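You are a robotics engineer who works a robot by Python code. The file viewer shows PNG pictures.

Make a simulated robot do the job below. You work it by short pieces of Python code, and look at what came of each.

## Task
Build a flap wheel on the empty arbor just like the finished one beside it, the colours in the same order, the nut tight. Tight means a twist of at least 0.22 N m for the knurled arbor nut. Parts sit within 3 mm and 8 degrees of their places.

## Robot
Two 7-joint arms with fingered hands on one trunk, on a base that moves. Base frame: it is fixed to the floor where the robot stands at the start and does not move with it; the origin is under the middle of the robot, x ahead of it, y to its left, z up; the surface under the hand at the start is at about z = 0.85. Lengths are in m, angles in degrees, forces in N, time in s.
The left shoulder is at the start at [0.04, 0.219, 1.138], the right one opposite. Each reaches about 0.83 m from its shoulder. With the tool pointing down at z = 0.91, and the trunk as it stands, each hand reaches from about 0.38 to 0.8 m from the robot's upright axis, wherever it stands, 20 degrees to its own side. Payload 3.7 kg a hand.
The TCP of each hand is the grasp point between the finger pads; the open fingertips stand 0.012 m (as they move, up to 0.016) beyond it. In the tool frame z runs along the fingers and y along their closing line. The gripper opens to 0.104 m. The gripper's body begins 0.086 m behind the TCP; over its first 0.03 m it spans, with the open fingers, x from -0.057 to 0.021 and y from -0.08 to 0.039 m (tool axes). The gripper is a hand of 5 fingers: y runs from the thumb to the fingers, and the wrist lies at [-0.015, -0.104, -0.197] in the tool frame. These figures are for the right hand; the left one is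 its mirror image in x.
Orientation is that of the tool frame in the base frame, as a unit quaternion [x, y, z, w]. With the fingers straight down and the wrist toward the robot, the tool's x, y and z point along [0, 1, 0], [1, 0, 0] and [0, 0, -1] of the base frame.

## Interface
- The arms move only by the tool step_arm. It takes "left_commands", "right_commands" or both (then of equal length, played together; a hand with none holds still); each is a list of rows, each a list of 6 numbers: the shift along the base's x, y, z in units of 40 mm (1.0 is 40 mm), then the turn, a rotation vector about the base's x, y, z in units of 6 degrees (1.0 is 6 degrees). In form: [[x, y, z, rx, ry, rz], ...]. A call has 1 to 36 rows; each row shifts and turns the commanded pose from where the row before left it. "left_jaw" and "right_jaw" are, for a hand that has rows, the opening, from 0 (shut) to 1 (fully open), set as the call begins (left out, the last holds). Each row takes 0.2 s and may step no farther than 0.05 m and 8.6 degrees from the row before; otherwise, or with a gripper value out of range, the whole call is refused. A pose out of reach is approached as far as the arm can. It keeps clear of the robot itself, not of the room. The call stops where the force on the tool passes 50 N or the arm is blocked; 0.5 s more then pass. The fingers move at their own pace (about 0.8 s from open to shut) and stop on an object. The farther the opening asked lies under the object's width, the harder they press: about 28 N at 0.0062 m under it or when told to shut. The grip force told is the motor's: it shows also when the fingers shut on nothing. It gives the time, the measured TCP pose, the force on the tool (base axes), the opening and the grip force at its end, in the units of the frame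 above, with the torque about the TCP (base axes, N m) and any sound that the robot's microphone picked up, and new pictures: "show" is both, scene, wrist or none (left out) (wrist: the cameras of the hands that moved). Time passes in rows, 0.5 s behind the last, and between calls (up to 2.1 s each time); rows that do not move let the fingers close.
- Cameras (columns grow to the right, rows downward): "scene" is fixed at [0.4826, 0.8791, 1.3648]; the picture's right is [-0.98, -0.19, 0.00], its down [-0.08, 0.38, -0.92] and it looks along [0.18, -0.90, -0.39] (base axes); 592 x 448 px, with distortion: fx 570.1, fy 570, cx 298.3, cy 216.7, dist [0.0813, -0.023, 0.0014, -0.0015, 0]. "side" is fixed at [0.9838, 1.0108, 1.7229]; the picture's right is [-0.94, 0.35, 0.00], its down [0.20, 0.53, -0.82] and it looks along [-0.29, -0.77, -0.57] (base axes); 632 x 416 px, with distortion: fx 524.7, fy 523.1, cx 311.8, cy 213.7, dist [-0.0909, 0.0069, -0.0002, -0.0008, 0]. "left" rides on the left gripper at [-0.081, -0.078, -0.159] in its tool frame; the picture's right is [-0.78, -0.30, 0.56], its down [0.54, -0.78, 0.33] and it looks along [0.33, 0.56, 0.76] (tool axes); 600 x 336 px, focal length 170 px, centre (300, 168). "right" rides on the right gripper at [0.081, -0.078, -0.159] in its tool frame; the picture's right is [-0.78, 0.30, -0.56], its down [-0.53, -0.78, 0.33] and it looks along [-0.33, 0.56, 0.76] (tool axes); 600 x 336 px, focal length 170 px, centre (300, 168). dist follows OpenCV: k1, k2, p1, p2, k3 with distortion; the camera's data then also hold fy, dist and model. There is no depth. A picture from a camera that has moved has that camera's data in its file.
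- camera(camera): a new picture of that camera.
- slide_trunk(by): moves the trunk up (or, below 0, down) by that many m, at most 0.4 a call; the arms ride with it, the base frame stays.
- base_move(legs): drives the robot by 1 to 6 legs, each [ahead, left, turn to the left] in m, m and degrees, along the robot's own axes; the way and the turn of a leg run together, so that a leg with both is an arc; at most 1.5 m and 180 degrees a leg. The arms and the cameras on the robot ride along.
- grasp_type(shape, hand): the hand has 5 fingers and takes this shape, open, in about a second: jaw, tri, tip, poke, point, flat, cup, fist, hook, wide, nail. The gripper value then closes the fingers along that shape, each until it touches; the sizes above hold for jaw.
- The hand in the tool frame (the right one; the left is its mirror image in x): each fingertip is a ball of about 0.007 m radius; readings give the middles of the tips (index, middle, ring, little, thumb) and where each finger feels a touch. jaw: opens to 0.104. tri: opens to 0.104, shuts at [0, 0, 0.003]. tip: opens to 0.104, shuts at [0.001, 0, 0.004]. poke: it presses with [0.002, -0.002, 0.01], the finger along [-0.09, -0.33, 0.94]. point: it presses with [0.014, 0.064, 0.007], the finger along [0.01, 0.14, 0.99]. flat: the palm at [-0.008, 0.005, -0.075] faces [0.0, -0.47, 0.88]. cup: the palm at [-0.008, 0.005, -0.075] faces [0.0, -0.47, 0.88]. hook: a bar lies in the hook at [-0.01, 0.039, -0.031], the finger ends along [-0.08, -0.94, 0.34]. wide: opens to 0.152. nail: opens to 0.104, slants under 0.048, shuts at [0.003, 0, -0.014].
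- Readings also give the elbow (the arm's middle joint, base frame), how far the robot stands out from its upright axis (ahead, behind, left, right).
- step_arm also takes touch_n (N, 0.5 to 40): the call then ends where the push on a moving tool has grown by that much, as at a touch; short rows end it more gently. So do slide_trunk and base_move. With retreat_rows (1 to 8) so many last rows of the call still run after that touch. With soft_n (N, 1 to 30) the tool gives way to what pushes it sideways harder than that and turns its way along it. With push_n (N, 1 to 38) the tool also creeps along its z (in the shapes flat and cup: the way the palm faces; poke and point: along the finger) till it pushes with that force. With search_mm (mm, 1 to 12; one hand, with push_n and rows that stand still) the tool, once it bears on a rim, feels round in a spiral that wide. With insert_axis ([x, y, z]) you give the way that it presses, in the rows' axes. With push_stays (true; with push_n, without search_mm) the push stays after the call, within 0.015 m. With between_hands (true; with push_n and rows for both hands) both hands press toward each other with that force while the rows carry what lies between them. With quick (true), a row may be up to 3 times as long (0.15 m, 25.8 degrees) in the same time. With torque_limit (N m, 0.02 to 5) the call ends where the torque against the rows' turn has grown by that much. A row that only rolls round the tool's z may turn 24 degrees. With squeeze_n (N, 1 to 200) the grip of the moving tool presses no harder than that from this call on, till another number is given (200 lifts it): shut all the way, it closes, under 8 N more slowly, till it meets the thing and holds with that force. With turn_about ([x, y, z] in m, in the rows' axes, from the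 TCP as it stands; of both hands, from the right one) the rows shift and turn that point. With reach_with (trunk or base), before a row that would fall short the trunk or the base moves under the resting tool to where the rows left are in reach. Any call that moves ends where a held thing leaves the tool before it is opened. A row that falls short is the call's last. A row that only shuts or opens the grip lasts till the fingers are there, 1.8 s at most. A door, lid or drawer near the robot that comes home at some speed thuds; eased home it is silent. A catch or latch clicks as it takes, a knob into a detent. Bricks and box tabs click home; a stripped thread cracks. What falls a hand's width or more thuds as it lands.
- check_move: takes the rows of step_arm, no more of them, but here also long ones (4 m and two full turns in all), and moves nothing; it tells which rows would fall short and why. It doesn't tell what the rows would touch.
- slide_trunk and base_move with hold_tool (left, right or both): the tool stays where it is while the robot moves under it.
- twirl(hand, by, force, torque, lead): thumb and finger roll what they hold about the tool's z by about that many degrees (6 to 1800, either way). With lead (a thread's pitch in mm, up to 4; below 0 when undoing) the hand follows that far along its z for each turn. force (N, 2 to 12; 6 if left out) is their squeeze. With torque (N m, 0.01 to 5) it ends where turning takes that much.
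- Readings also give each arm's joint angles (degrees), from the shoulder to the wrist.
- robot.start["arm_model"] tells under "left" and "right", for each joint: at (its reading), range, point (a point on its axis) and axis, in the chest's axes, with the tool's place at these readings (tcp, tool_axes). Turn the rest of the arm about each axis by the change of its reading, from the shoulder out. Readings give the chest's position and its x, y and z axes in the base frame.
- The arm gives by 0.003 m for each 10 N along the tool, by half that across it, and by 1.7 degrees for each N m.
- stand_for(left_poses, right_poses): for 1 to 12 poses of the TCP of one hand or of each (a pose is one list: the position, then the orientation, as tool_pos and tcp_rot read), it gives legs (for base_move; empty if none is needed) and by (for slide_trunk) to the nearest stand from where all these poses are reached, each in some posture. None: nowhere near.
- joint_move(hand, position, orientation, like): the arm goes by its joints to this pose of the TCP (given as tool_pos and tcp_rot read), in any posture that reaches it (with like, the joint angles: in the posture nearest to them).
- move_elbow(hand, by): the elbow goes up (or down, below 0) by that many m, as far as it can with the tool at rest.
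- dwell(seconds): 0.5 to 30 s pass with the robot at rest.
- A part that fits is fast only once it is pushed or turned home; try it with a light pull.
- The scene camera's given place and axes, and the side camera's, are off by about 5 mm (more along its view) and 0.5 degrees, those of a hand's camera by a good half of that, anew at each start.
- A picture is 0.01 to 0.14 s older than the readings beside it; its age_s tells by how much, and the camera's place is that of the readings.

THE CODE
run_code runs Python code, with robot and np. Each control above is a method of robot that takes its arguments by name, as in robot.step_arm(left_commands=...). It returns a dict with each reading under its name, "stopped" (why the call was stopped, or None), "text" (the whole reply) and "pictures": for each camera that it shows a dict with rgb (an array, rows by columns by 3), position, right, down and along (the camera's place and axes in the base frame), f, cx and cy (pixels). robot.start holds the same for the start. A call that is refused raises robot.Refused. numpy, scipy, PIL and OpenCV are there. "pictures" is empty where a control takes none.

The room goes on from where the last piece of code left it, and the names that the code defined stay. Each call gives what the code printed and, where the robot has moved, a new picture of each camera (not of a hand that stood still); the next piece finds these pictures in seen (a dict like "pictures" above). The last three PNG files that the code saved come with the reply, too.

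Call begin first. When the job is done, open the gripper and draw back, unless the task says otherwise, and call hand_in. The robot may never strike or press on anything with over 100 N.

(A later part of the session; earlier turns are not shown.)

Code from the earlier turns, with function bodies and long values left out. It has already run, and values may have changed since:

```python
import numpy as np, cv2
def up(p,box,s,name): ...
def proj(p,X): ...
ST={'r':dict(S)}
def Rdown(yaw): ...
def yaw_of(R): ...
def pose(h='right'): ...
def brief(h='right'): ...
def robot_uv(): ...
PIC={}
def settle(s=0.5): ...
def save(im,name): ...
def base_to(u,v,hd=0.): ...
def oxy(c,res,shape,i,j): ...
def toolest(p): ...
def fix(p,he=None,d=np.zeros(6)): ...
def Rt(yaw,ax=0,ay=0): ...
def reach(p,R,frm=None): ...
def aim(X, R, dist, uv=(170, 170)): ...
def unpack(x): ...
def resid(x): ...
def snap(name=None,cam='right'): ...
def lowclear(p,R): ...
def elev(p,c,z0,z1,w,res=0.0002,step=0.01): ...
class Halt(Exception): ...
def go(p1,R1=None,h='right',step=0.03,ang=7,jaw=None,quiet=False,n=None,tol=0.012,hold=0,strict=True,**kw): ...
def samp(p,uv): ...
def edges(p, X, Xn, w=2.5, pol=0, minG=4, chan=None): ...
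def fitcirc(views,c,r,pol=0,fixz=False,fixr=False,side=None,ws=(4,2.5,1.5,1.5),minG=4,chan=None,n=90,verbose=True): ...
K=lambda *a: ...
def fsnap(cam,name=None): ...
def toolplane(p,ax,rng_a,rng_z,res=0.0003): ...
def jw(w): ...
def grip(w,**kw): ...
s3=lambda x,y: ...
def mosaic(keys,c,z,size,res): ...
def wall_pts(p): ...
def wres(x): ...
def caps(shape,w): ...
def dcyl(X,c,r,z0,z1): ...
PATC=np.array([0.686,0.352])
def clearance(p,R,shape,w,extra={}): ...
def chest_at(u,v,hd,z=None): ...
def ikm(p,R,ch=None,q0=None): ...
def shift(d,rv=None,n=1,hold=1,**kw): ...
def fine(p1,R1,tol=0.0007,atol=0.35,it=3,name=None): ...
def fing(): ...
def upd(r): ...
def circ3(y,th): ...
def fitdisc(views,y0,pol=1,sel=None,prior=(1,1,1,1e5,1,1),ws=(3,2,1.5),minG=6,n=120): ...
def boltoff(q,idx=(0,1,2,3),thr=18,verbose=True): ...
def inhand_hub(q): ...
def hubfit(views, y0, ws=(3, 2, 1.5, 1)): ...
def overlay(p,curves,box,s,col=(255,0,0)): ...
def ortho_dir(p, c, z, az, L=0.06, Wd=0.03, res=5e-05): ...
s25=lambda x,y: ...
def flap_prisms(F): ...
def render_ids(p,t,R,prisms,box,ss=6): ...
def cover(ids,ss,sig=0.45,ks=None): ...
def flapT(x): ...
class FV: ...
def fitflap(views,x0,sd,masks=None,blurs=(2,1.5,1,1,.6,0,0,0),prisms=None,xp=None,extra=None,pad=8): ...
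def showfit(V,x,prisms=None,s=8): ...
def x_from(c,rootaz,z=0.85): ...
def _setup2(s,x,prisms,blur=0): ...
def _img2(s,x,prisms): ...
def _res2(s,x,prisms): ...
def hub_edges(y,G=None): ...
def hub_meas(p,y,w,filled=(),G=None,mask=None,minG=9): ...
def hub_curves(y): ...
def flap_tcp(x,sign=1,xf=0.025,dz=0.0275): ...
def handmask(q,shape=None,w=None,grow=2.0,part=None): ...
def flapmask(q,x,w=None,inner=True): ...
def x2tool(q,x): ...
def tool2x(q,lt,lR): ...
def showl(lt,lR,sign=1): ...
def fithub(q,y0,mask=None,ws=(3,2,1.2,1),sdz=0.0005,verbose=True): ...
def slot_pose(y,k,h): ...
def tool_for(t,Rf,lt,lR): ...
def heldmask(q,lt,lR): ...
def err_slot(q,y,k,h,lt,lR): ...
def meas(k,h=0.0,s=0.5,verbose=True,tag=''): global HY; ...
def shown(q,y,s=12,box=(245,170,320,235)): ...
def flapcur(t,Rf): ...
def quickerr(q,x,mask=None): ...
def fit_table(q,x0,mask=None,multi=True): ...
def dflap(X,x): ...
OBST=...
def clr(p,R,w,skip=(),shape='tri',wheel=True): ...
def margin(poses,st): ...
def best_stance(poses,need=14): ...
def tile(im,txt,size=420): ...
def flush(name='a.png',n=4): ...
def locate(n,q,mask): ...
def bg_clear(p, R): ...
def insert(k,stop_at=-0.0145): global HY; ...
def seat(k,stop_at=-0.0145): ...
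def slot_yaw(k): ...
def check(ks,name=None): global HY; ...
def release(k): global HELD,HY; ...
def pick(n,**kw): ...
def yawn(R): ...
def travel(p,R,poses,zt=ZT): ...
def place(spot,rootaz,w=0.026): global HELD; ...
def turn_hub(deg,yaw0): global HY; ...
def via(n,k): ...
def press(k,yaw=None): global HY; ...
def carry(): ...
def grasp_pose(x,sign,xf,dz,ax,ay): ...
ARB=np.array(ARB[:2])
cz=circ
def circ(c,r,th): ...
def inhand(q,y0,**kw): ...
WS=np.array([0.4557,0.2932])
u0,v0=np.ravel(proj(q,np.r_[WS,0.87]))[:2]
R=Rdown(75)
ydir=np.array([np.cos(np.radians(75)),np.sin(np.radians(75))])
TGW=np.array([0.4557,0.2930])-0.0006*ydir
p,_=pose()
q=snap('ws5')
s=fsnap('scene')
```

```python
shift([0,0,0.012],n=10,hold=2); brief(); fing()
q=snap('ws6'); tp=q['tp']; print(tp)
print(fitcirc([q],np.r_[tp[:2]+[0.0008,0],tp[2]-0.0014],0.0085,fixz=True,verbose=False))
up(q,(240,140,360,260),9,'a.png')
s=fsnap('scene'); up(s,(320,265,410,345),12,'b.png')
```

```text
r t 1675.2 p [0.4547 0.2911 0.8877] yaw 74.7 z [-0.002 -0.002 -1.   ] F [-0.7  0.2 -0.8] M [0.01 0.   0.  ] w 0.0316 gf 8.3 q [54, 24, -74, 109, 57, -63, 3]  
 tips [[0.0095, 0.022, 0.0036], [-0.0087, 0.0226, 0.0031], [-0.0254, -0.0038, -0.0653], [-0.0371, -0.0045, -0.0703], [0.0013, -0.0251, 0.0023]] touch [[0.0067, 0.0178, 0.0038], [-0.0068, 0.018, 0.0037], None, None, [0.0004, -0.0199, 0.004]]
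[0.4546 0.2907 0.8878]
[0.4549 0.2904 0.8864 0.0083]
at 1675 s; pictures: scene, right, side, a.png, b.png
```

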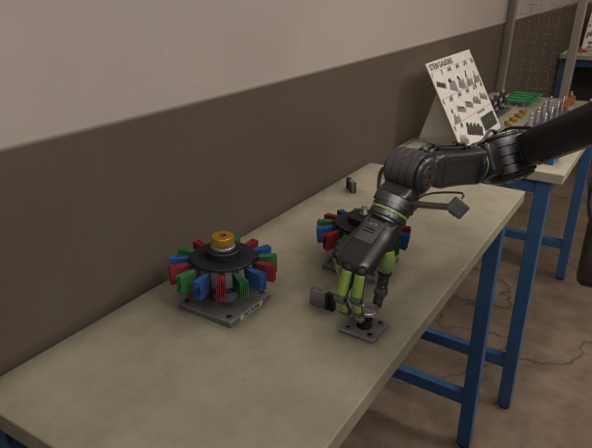

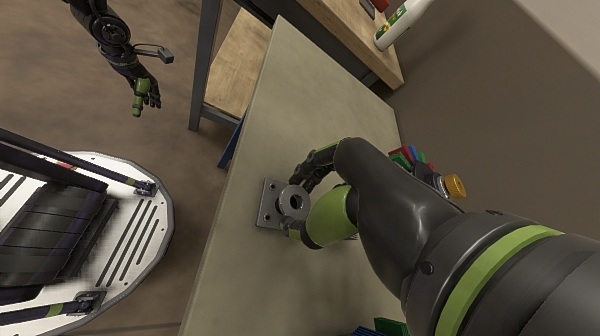

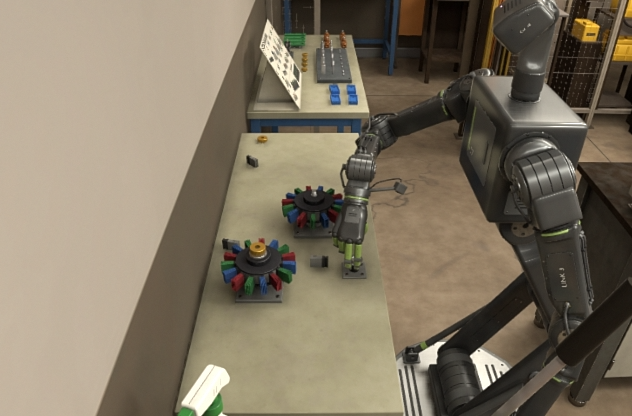

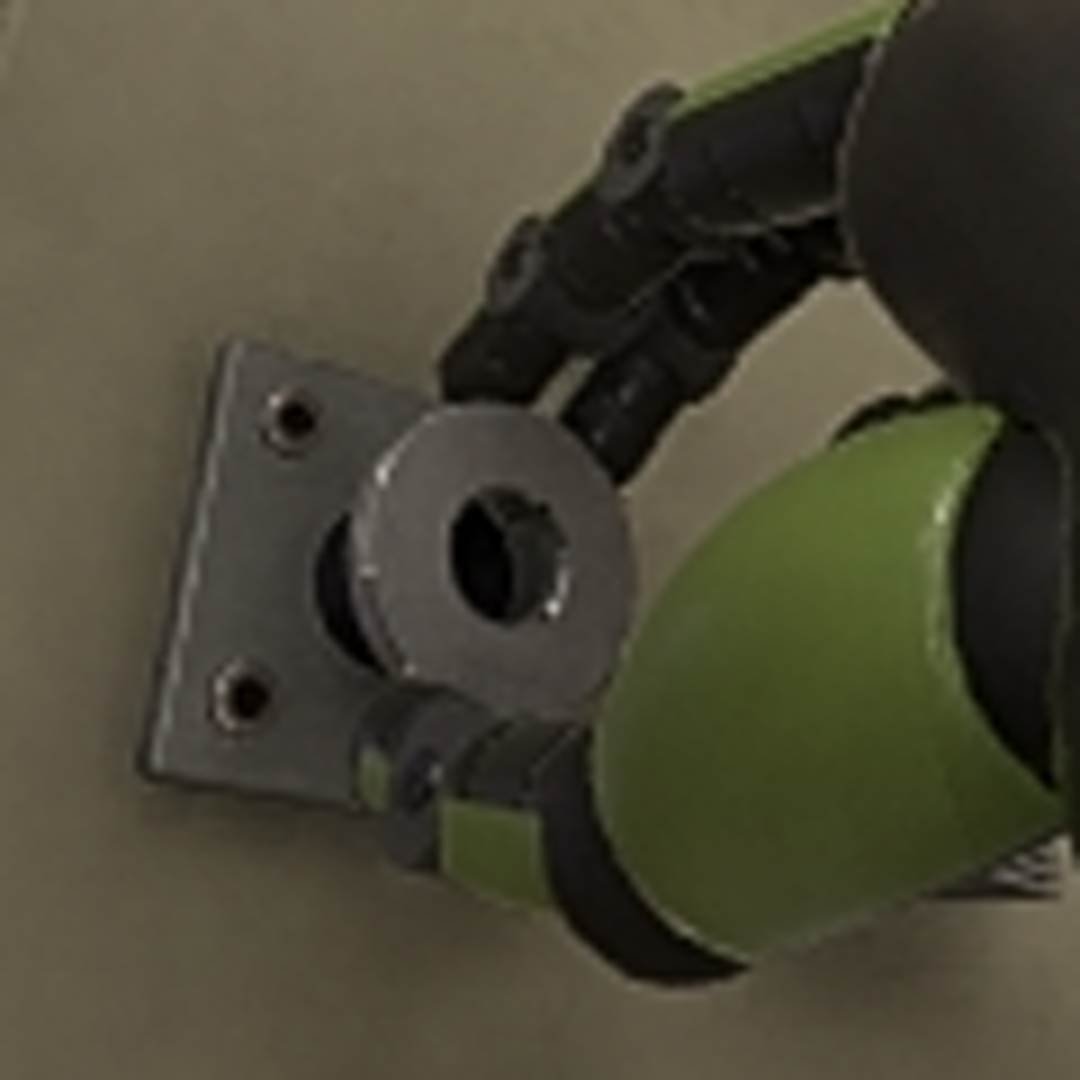

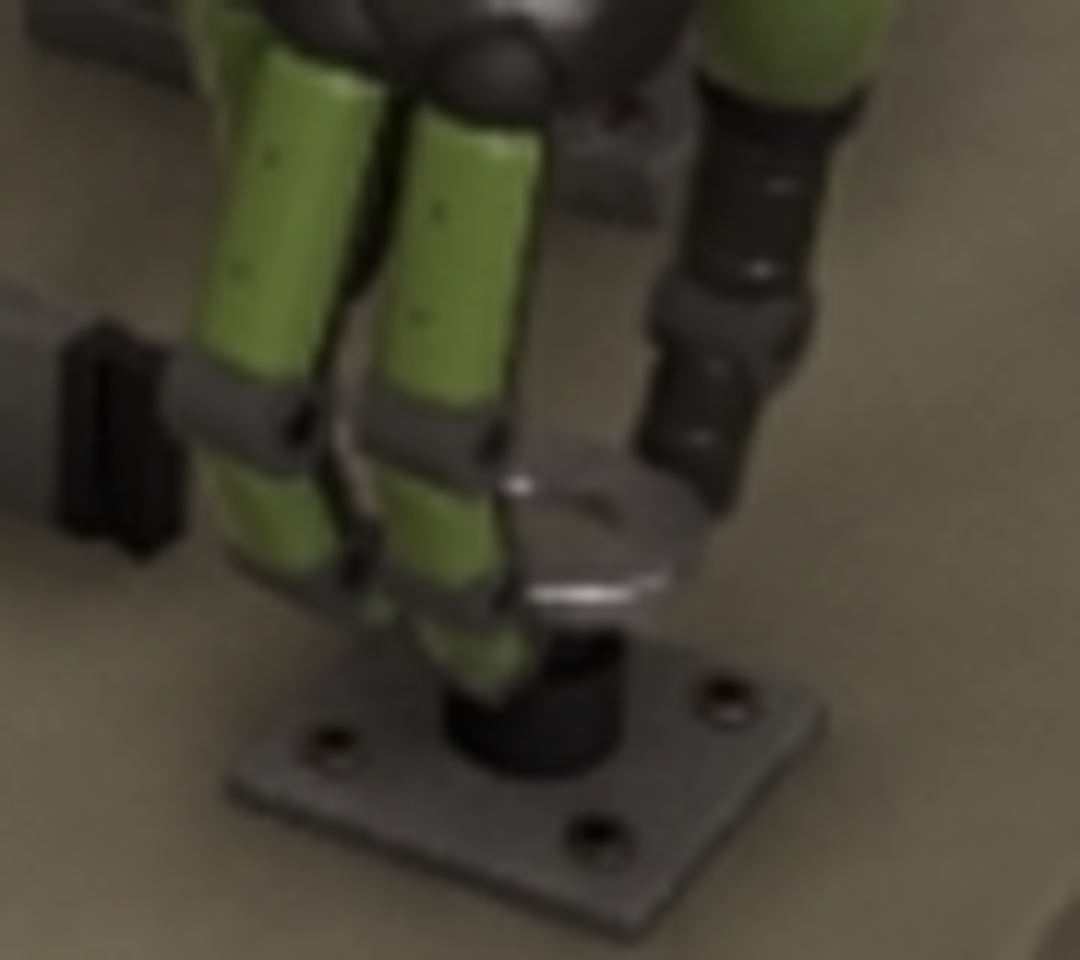

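```python
R=Rdown(75)
p,_=pose(); go(np.r_[p[:2],1.0],R,step=0.015); fing()
go(np.r_[ARB,1.0],R,step=0.015)
q=fine(np.r_[ARB,0.992],R,name='ws7'); brief(); fing()
tp=q['tp']; print(tp); print(boltoff(q))
print('hole',fitcirc([q],np.r_[tp[:2],tp[2]-0.0014],0.0085,fixz=True,verbose=False))
print('rim',fitcirc([q],np.r_[tp[:2],tp[2]-0.0014],0.020,fixz=True,verbose=False))
print('flange',fitcirc([q],np.r_[ARB,0.938],0.0531,fixz=True,verbose=False))
save(overlay(q,[cz(ARB,0.954,0.0285),cz(ARB,0.939,0.0531),cz(ARB,0.971,0.006),cz(tp,tp[2]-0.0014,0.0085)],(220,130,360,270),8),'a.png')
```

```text
r t 1677.3 p [0.4556 0.292  0.9982] yaw 75.3 z [-0.002  0.002 -1.   ] F [ 0.   0.8 -0.4] M [-0.04  0.04 -0.01] w 0.0322 gf 7.9 q [65, 22, -68, 114, 68, -73, 9]  
 tips [[0.0095, 0.022, 0.0036], [-0.0087, 0.0226, 0.0031], [-0.0254, -0.0038, -0.0653], [-0.0371, -0.0045, -0.0703], [0.0013, -0.0251, 0.0023]] touch [[0.0067, 0.018, 0.0042], [-0.0065, 0.0189, 0.0028], None, None, [0.0006, -0.0185, 0.0034]]
r t 1681.1 p [0.5573 0.103  1.0019] yaw 75.2 z [-0.002 -0.    -1.   ] F [ 0.3 -0.5 -0.1] M [-0.02 -0.02 -0.01] w 0.0316 gf 7.7 q [63, 45, -56, 100, 90, -74, -28]  
r t 1684.7 p [0.555  0.1021 0.9916] yaw 75.3 z [-0.002 -0.002 -1.   ] F [ 0.6  1.1 -1. ] M [ 0.02 -0.    0.  ] w 0.0316 gf 8.2 q [62, 45, -56, 100, 90, -73, -29]  
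 tips [[0.0095, 0.022, 0.0036], [-0.0085, 0.0228, 0.0048], [-0.0254, -0.0038, -0.0653], [-0.0371, -0.0045, -0.0703], [0.0013, -0.0251, 0.0023]] touch [[0.006, 0.0179, 0.0039], [-0.0063, 0.0188, 0.0036], None, None, [0.0006, -0.02, 0.003]]
[0.5558 0.1018 0.992 ]
bolts [[0.1, -1.0, 1.0, 21.3]]
[[ 0.0001 -0.001   1.     21.2923]]
hole [0.5559 0.1012 0.9906 0.008 ]
rim [0.5562 0.1013 0.9906 0.0201]
flange [0.5565 0.1034 0.938  0.0536]
at 1685 s; pictures: scene, right, side, a.png
```

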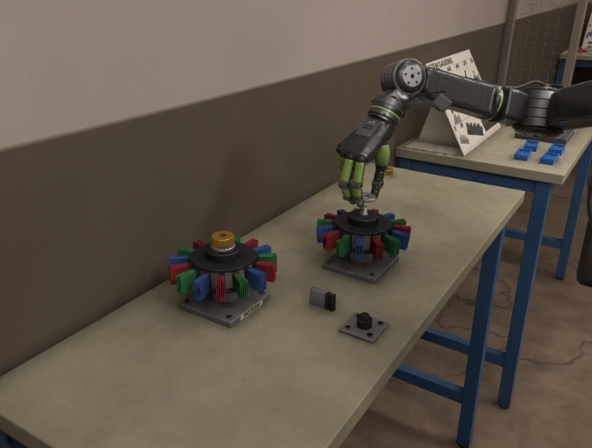

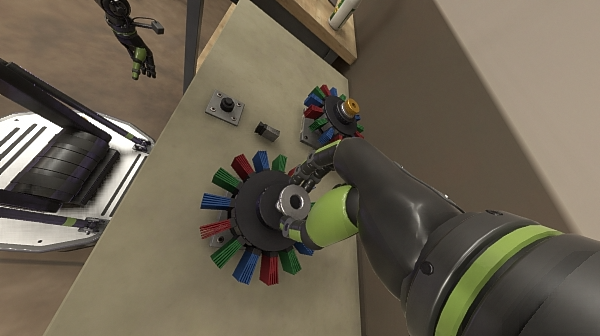

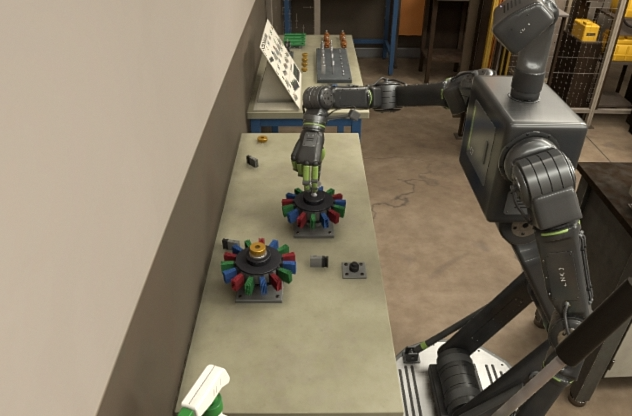

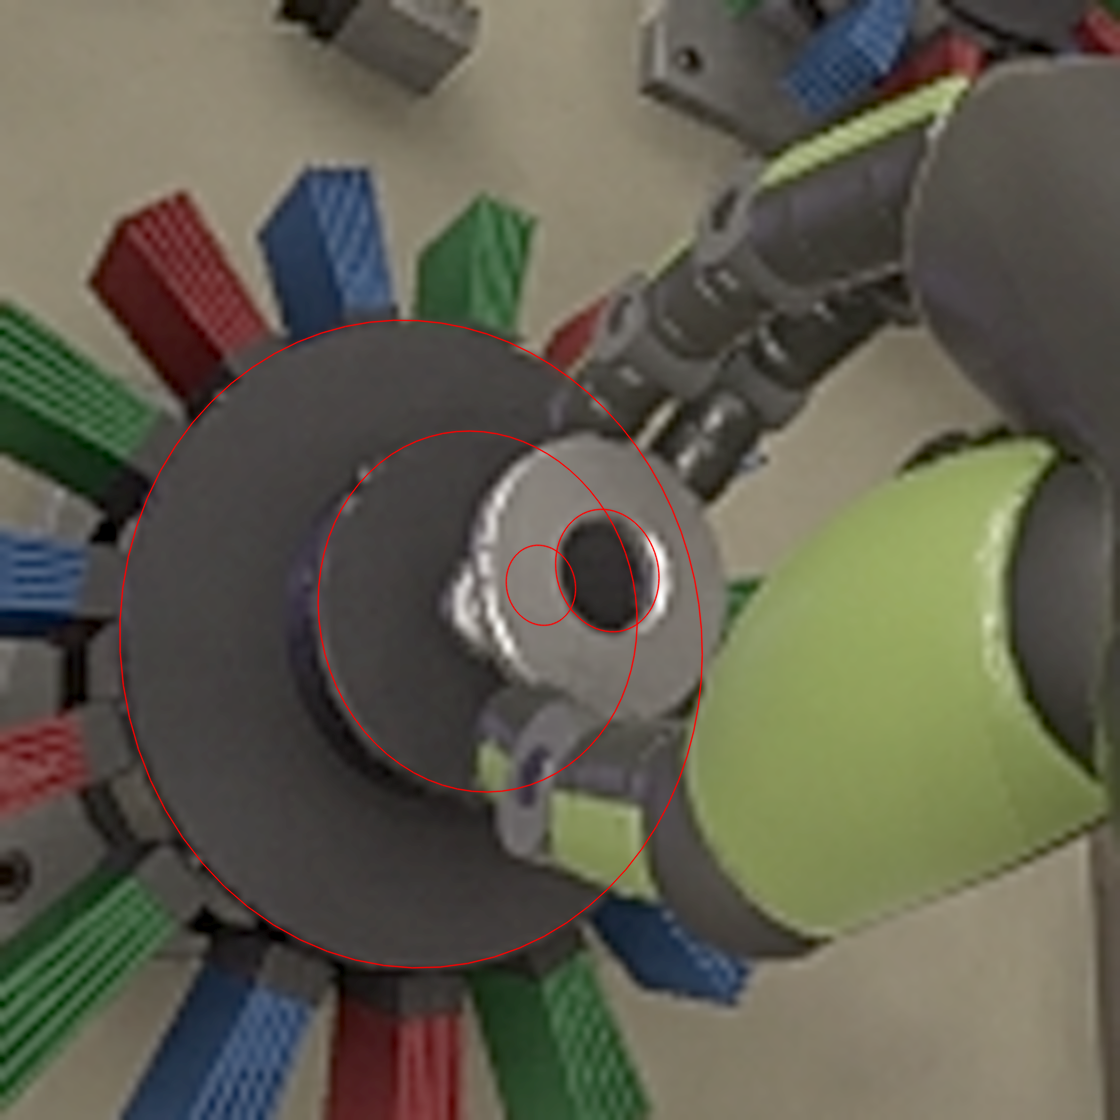

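```python
shift([0.0003,0.0018,-0.010],n=5,hold=1,touch_n=3); brief()
q=snap('ws8'); tp=q['tp']; print(tp)
print('rim',fitcirc([q],np.r_[tp[:2],tp[2]-0.0014],0.020,fixz=True,verbose=False))
print('flange',fitcirc([q],np.r_[ARB,0.938],0.0531,fixz=True,verbose=False))
if not ST['r'].get('stopped'):
    shift([0,0,0.9725-tp[2]],n=8,hold=1,touch_n=2.5); brief(); fing()
q=snap('ws9'); tp=q['tp']; print(tp)
print('rim',fitcirc([q],np.r_[tp[:2],tp[2]-0.0014],0.020,fixz=True,verbose=False))
print('flange',fitcirc([q],np.r_[ARB,0.938],0.0531,fixz=True,verbose=False))
up(q,(260,165,330,235),16,'a.png')
```

```text
r t 1686.1 p [0.5559 0.1047 0.9831] yaw 75.3 z [-0.002 -0.002 -1.   ] F [-0.   0.9 -0.3] M [-0.04  0.    0.  ] w 0.0331 gf 8.0 q [62, 45, -58, 100, 90, -71, -29]  
[0.5559 0.1048 0.9829]
rim [0.5561 0.1042 0.9815 0.0201]
flange [0.5569 0.1038 0.938  0.0535]
r t 1688.1 p [0.5544 0.1035 0.9728] yaw 75.3 z [-0.004 -0.002 -1.   ] F [-0.3 -1.1 -0.4] M [ 0.   -0.03  0.02] w 0.0311 gf 8.1 q [60, 45, -58, 99, 89, -70, -30]  
 tips [[0.0095, 0.022, 0.0036], [-0.0091, 0.023, 0.0037], [-0.0254, -0.0038, -0.0653], [-0.0371, -0.0045, -0.0703], [-0.0005, -0.0248, 0.003]] touch [[0.0062, 0.018, 0.0033], [-0.0076, 0.0185, 0.0035], None, None, [-0.0003, -0.02, 0.0031]]
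[0.5555 0.1031 0.9724]
rim [0.5564 0.1022 0.971  0.0201]
flange [0.5573 0.1037 0.938  0.0536]
at 1688 s; pictures: scene, right, side, a.png
```

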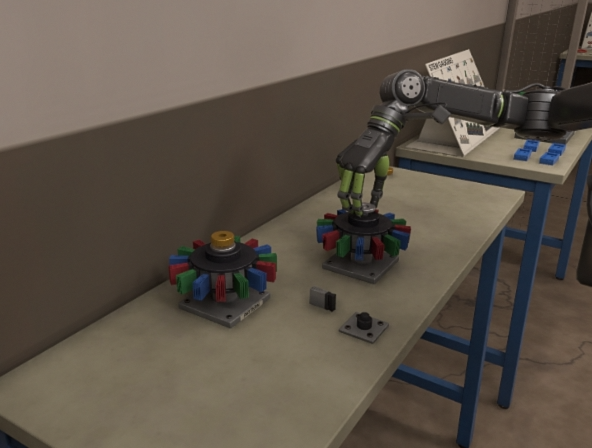

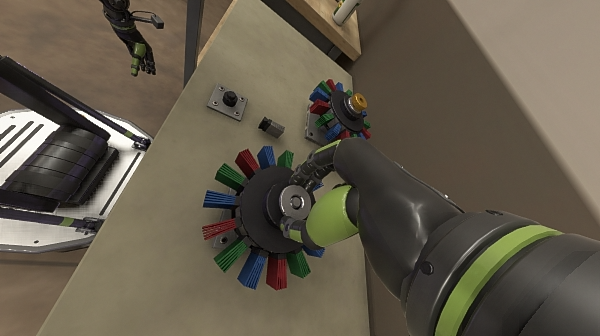

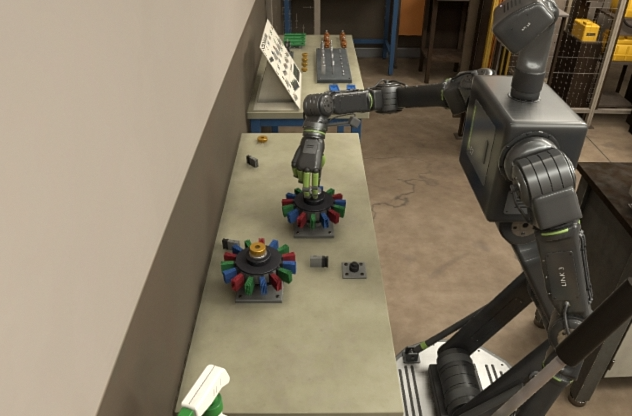

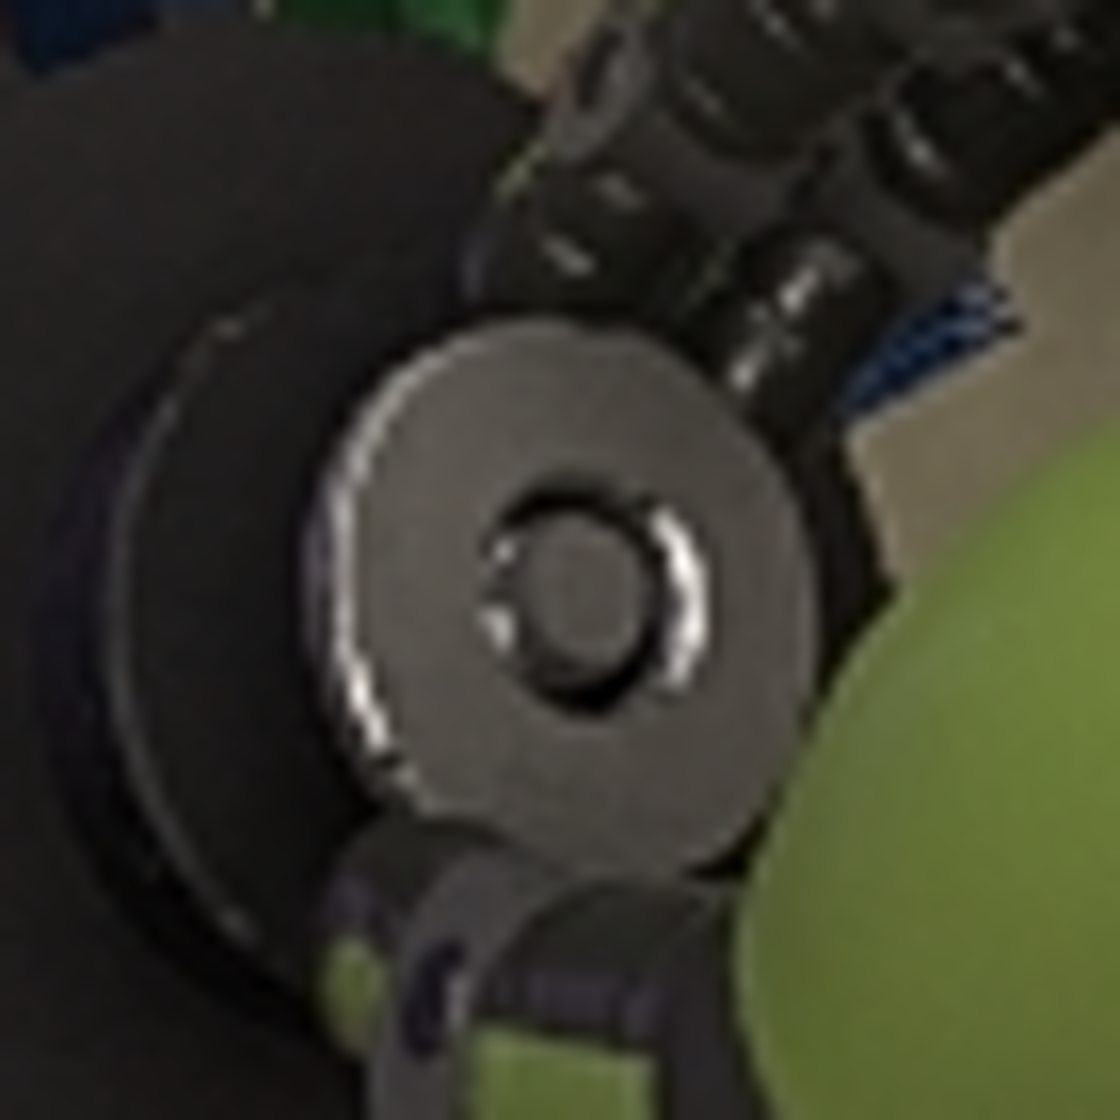

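```python
shift([0,0.0003,-0.012],n=12,hold=1,touch_n=3); brief(); fing()
q=snap('ws10'); tp=q['tp']; print(tp)
print('rim',fitcirc([q],np.r_[tp[:2],tp[2]-0.0014],0.020,fixz=True,verbose=False))
print('flange',fitcirc([q],np.r_[ARB,0.938],0.0531,fixz=True,verbose=False))
up(q,(260,165,330,235),16,'a.png')
s=fsnap('scene'); up(s,(330,180,400,240),16,'b.png')
```

```text
r t 1690.1 p [0.5544 0.1042 0.9675] yaw 75.3 z [-0.004 -0.    -1.   ] F [-0.3  0.3  0.3] M [ 0.04  0.01 -0.01] w 0.0327 gf 8.4 q [60, 45, -58, 99, 89, -70, -30] STOP stopped in row 7 (right hand): the force on the tool changed by as much as was asked; the commanded pose now lies on the row's line, as far along as the tool got
 tips [[0.0095, 0.022, 0.0036], [-0.0092, 0.0239, 0.0027], [-0.0254, -0.0038, -0.0653], [-0.0371, -0.0045, -0.0703], [-0.0005, -0.0248, 0.003]] touch [[0.0067, 0.0177, 0.0045], [-0.0058, 0.0185, 0.0031], None, None, [-0.0002, -0.0198, 0.0024]]
[0.5544 0.1043 0.9676]
rim [0.5554 0.1035 0.9662 0.0201]
flange [0.5567 0.104  0.938  0.0533]
at 1690 s; pictures: scene, right, side, a.png, b.png
```

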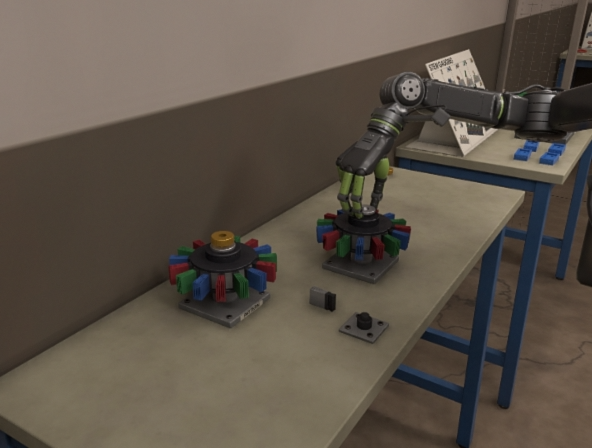

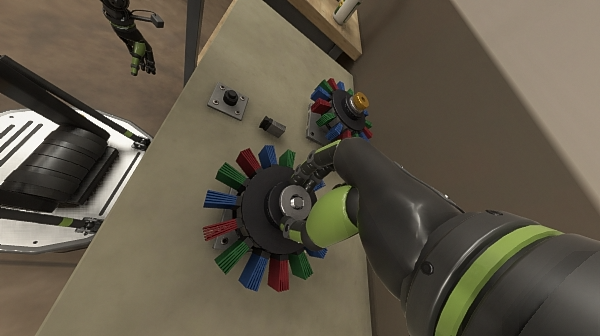

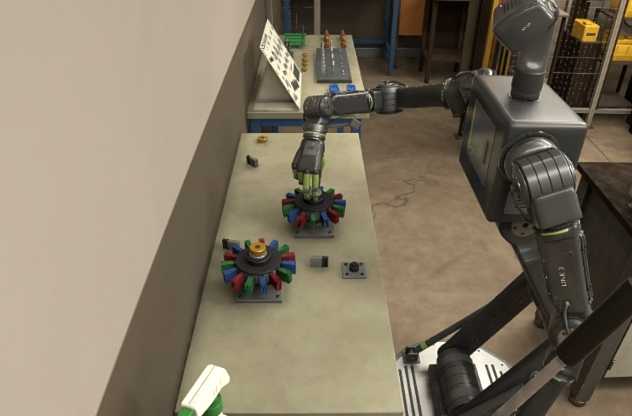

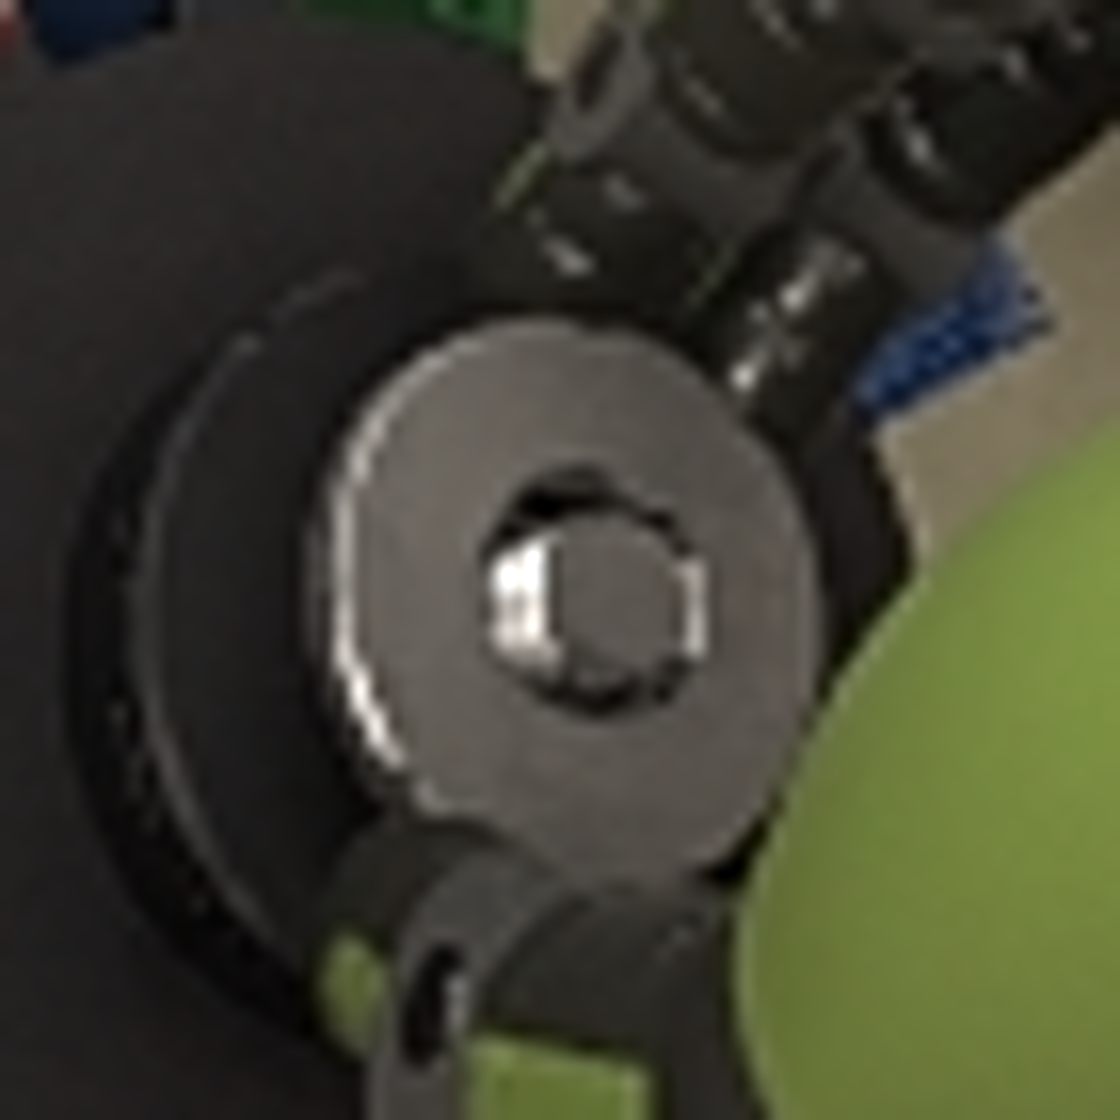

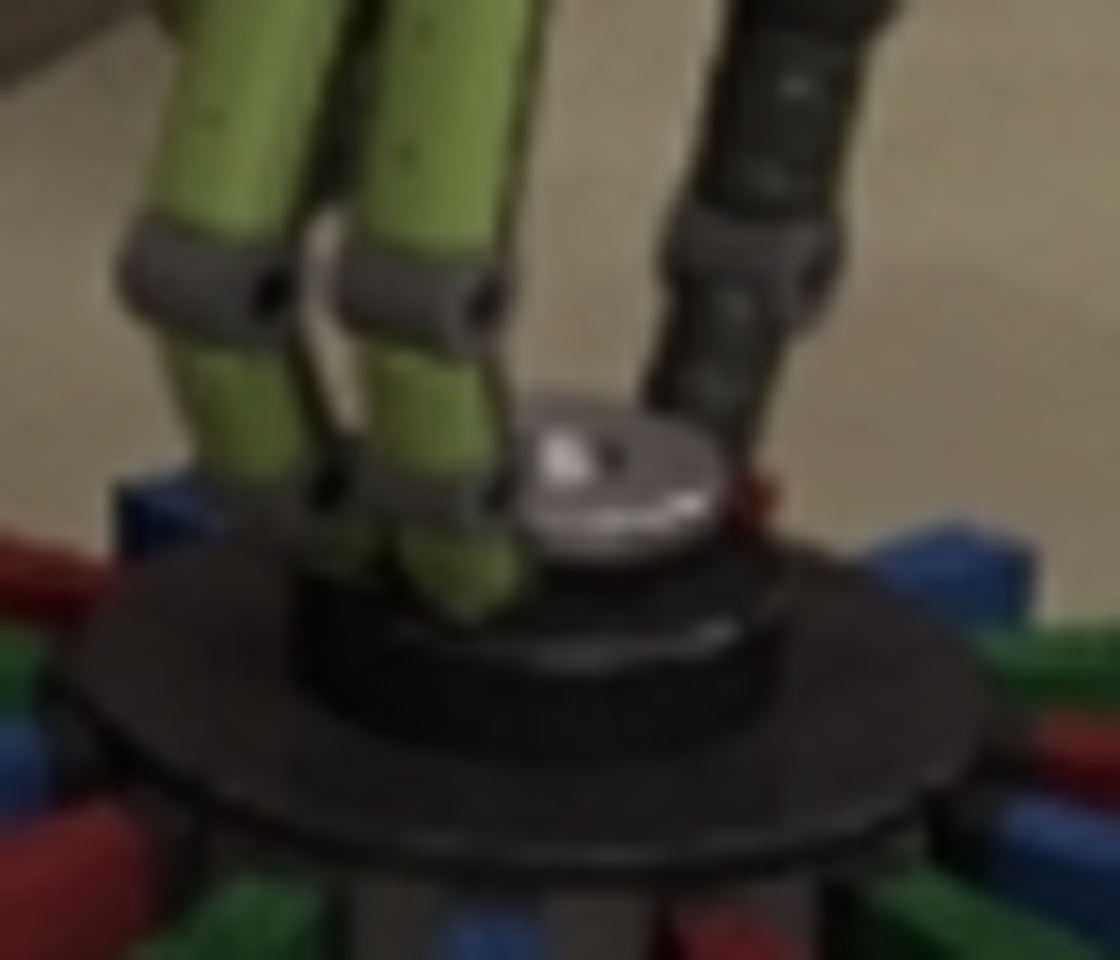

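```python
shift([0.0003,-0.0005,0.0003],n=1,hold=1); brief()
grip(0.05); settle(0.6); brief(); fing()
q=snap('ws11')
shift([0,0,0.035],n=5,hold=1); brief()
q=snap('ws12'); tp=q['tp']
print('rim',fitcirc([PIC['ws11'],q],np.r_[ARB,0.959],0.020,verbose=False))
up(PIC['ws11'],(260,165,330,235),16,'a.png')
s=fsnap('scene','sc_c'); up(s,(330,180,400,240),16,'b.png')
```

```text
r t 1690.5 p [0.5544 0.1041 0.9675] yaw 75.3 z [-0.002 -0.002 -1.   ] F [ 0.4 -0.7 -0.4] M [ 0.02  0.03 -0.02] w 0.0327 gf 7.8 q [60, 45, -58, 99, 89, -70, -30]  
r t 1692.6 p [0.5545 0.1041 0.9675] yaw 75.3 z [-0.002 -0.002 -1.   ] F [ 0.1  0.4 -0.8] M [-0.01  0.04  0.02] w 0.0503 gf 0.1 q [60, 45, -58, 99, 89, -70, -30]  
 tips [[0.0087, 0.0317, 0.0038], [-0.009, 0.0319, 0.004], [-0.0254, -0.0078, -0.0561], [-0.0363, -0.0076, -0.0621], [-0.0003, -0.034, 0.0029]] touch None
r t 1694.0 p [0.556  0.1031 1.0023] yaw 75.3 z [-0.002 -0.002 -1.   ] F [-1.  -0.4 -0.4] M [ 0.01  0.04 -0.06] w 0.0503 gf 0.1 q [63, 45, -56, 100, 91, -74, -28]  
rim [0.5544 0.1017 0.9614 0.0198]
at 1694 s; pictures: scene, right, side, a.png, b.png
```

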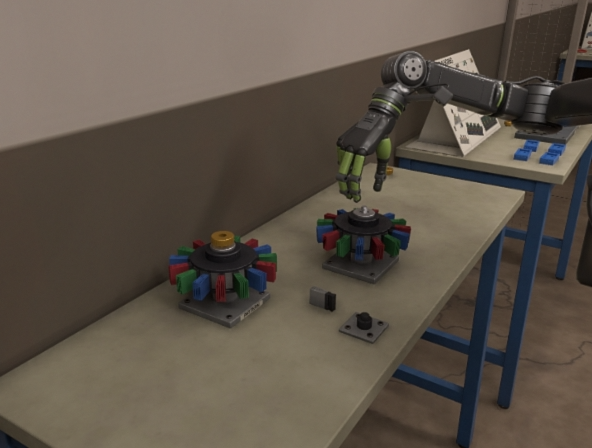

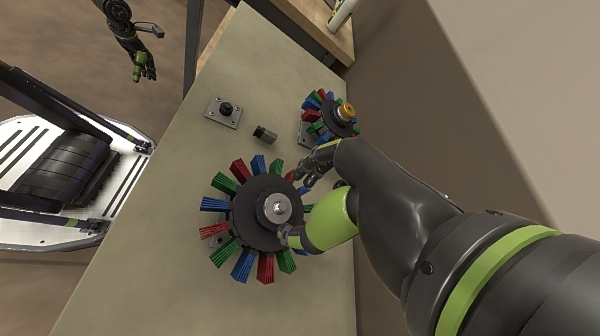

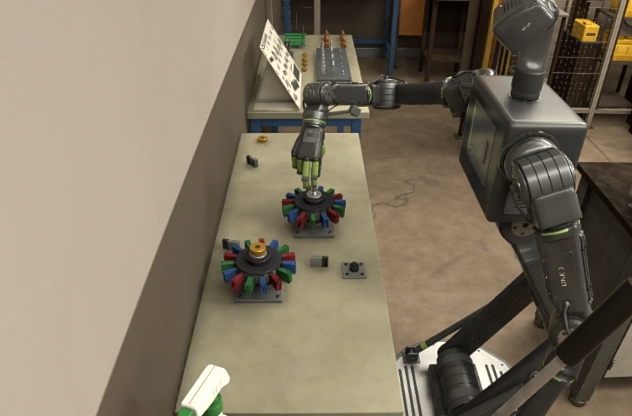

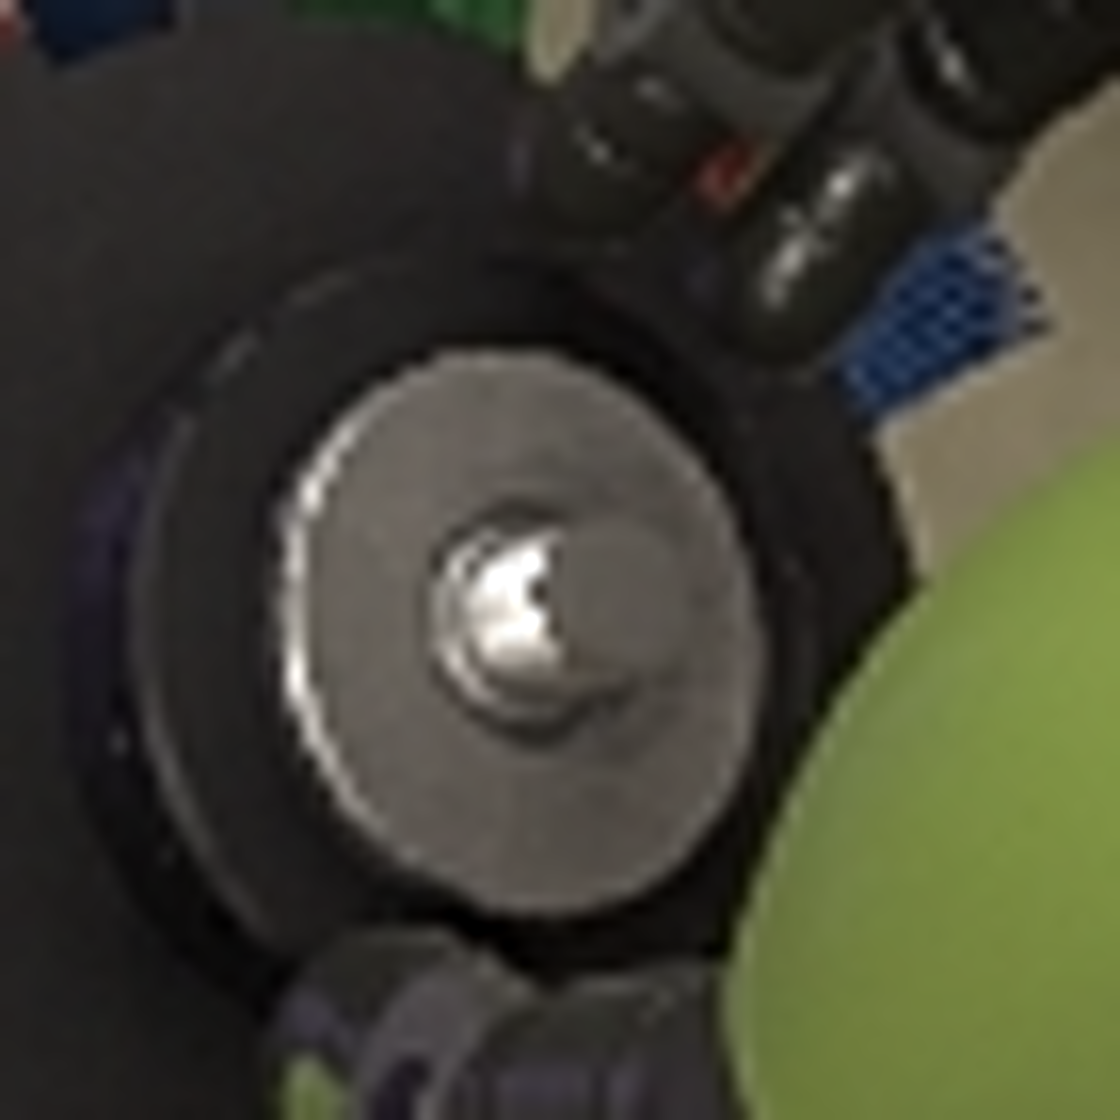

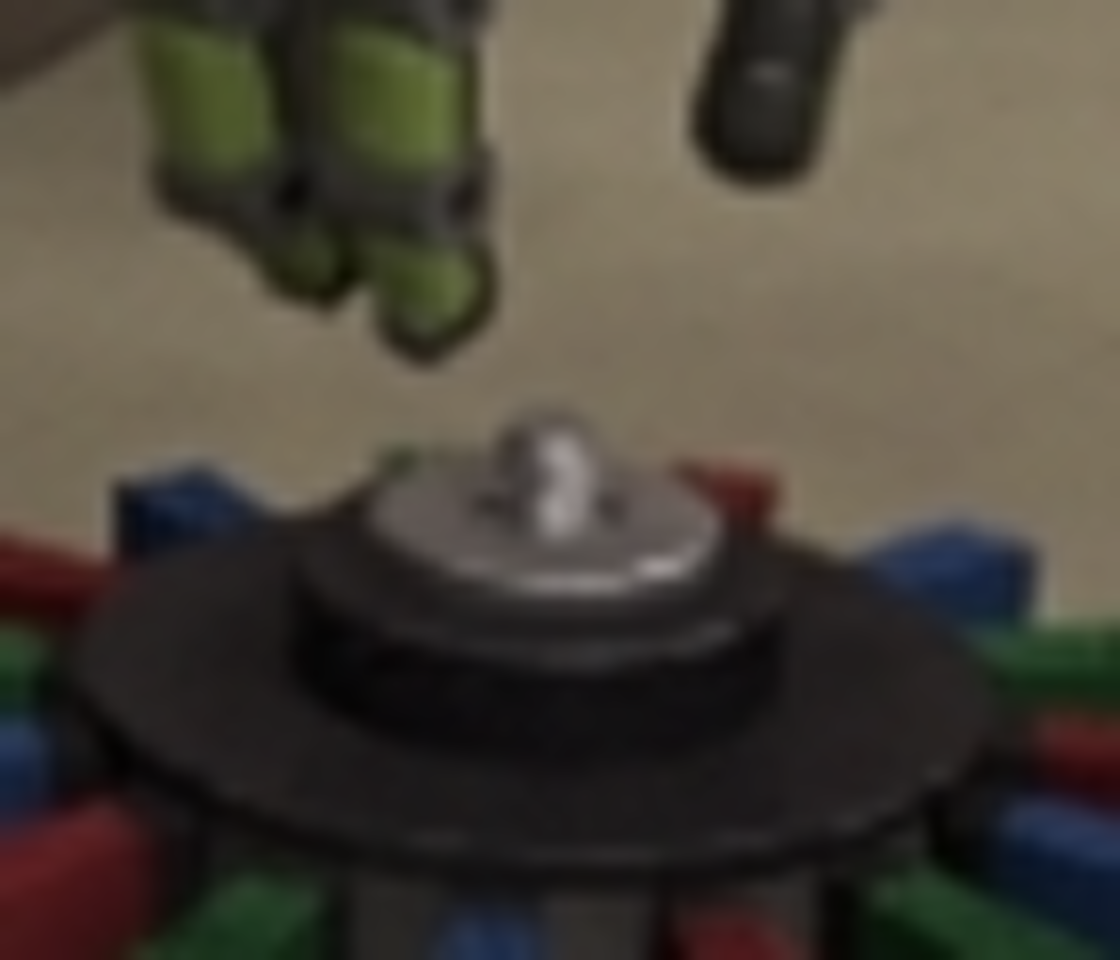

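```python
q=PIC['p2']; print(q['tp'],yaw_of(q['tR']),q['tR'][:,2],q['position'])
print(PIC['p1']['tp'],PIC['p1']['position'])
PC=np.array(PATC[:2])
tile(elev(PIC['p2'],PC,0.87,0.99,0.12,res=0.00015,step=0.005),'p2',size=800)
tile(elev(PIC['ws5'],PC,0.87,0.99,0.12,res=0.00015,step=0.005),'ws5',size=800)
flush('a.png',2)
```

```text
[0.566  0.2164 1.0163] -5.8737910362808154 [ 0.9036 -0.2923 -0.3131] [0.4221 0.3401 0.989 ]
[0.6928 0.249  1.0389] [0.5952 0.2964 1.1969]
at 1694 s; pictures: a.png
```

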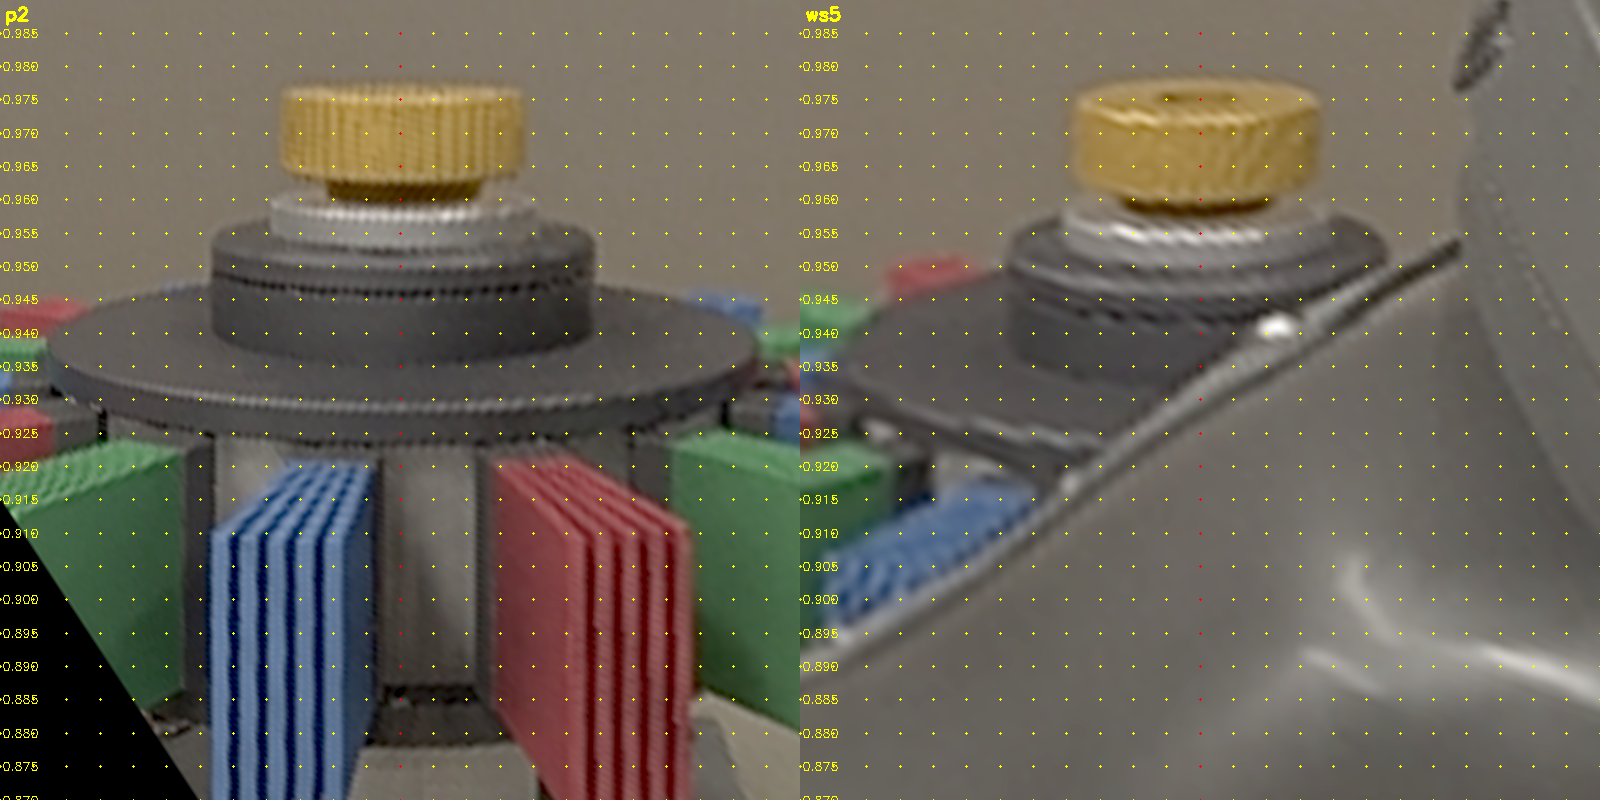

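```python
NUT=np.array([0.745,-0.438])
go(np.r_[ARB,1.025],Rdown(75))
pv=np.array([0.56,-0.13,0.885]); Rv=Rdown(60)
print(clr(pv,Rv,0.05))
for st in [(0.10,0.0,0),(0.10,-0.1,0),(0.12,-0.2,0),(0.14,-0.2,0),(0.14,-0.25,0),(0.14,-0.3,0)]:
    print(st,round(float(margin([(pv,Rv)],st))),[(yaw,round(float(margin([(np.r_[NUT,0.868],Rdown(yaw)),(np.r_[NUT,1.0],Rdown(yaw))],st)))) for yaw in (30,45,60,75,90)])
for yaw in (30,45,60,75,90): print(yaw,clr(np.r_[NUT,0.89],Rdown(yaw),0.052))
```

```text
r t 1694.7 p [0.5568 0.1029 1.0238] yaw 74.8 z [ 0.004  0.004 -1.   ] F [-0.2 -0.2 -0.2] M [ 0.05 -0.04  0.  ] w 0.0503 gf 0.0 q [65, 45, -55, 101, 92, -75, -26]  
(24.0, 'table')
(0.1, 0.0, 0) 40 [(30, -99), (45, -99), (60, -99), (75, -99), (90, -99)]
(0.1, -0.1, 0) 42 [(30, 24), (45, 7), (60, -99), (75, -99), (90, -99)]
(0.12, -0.2, 0) 43 [(30, 44), (45, 35), (60, 22), (75, -2), (90, -99)]
(0.14, -0.2, 0) 42 [(30, 51), (45, 43), (60, 32), (75, 17), (90, -99)]
(0.14, -0.25, 0) 35 [(30, 53), (45, 45), (60, 36), (75, 22), (90, 0)]
(0.14, -0.3, 0) 26 [(30, 53), (45, 46), (60, 37), (75, 25), (90, 5)]
30 (12.2, 'nut')
45 (12.2, 'nut')
60 (12.2, 'nut')
75 (12.2, 'nut')
90 (12.2, 'nut')
at 1695 s; pictures: scene, right, side
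```

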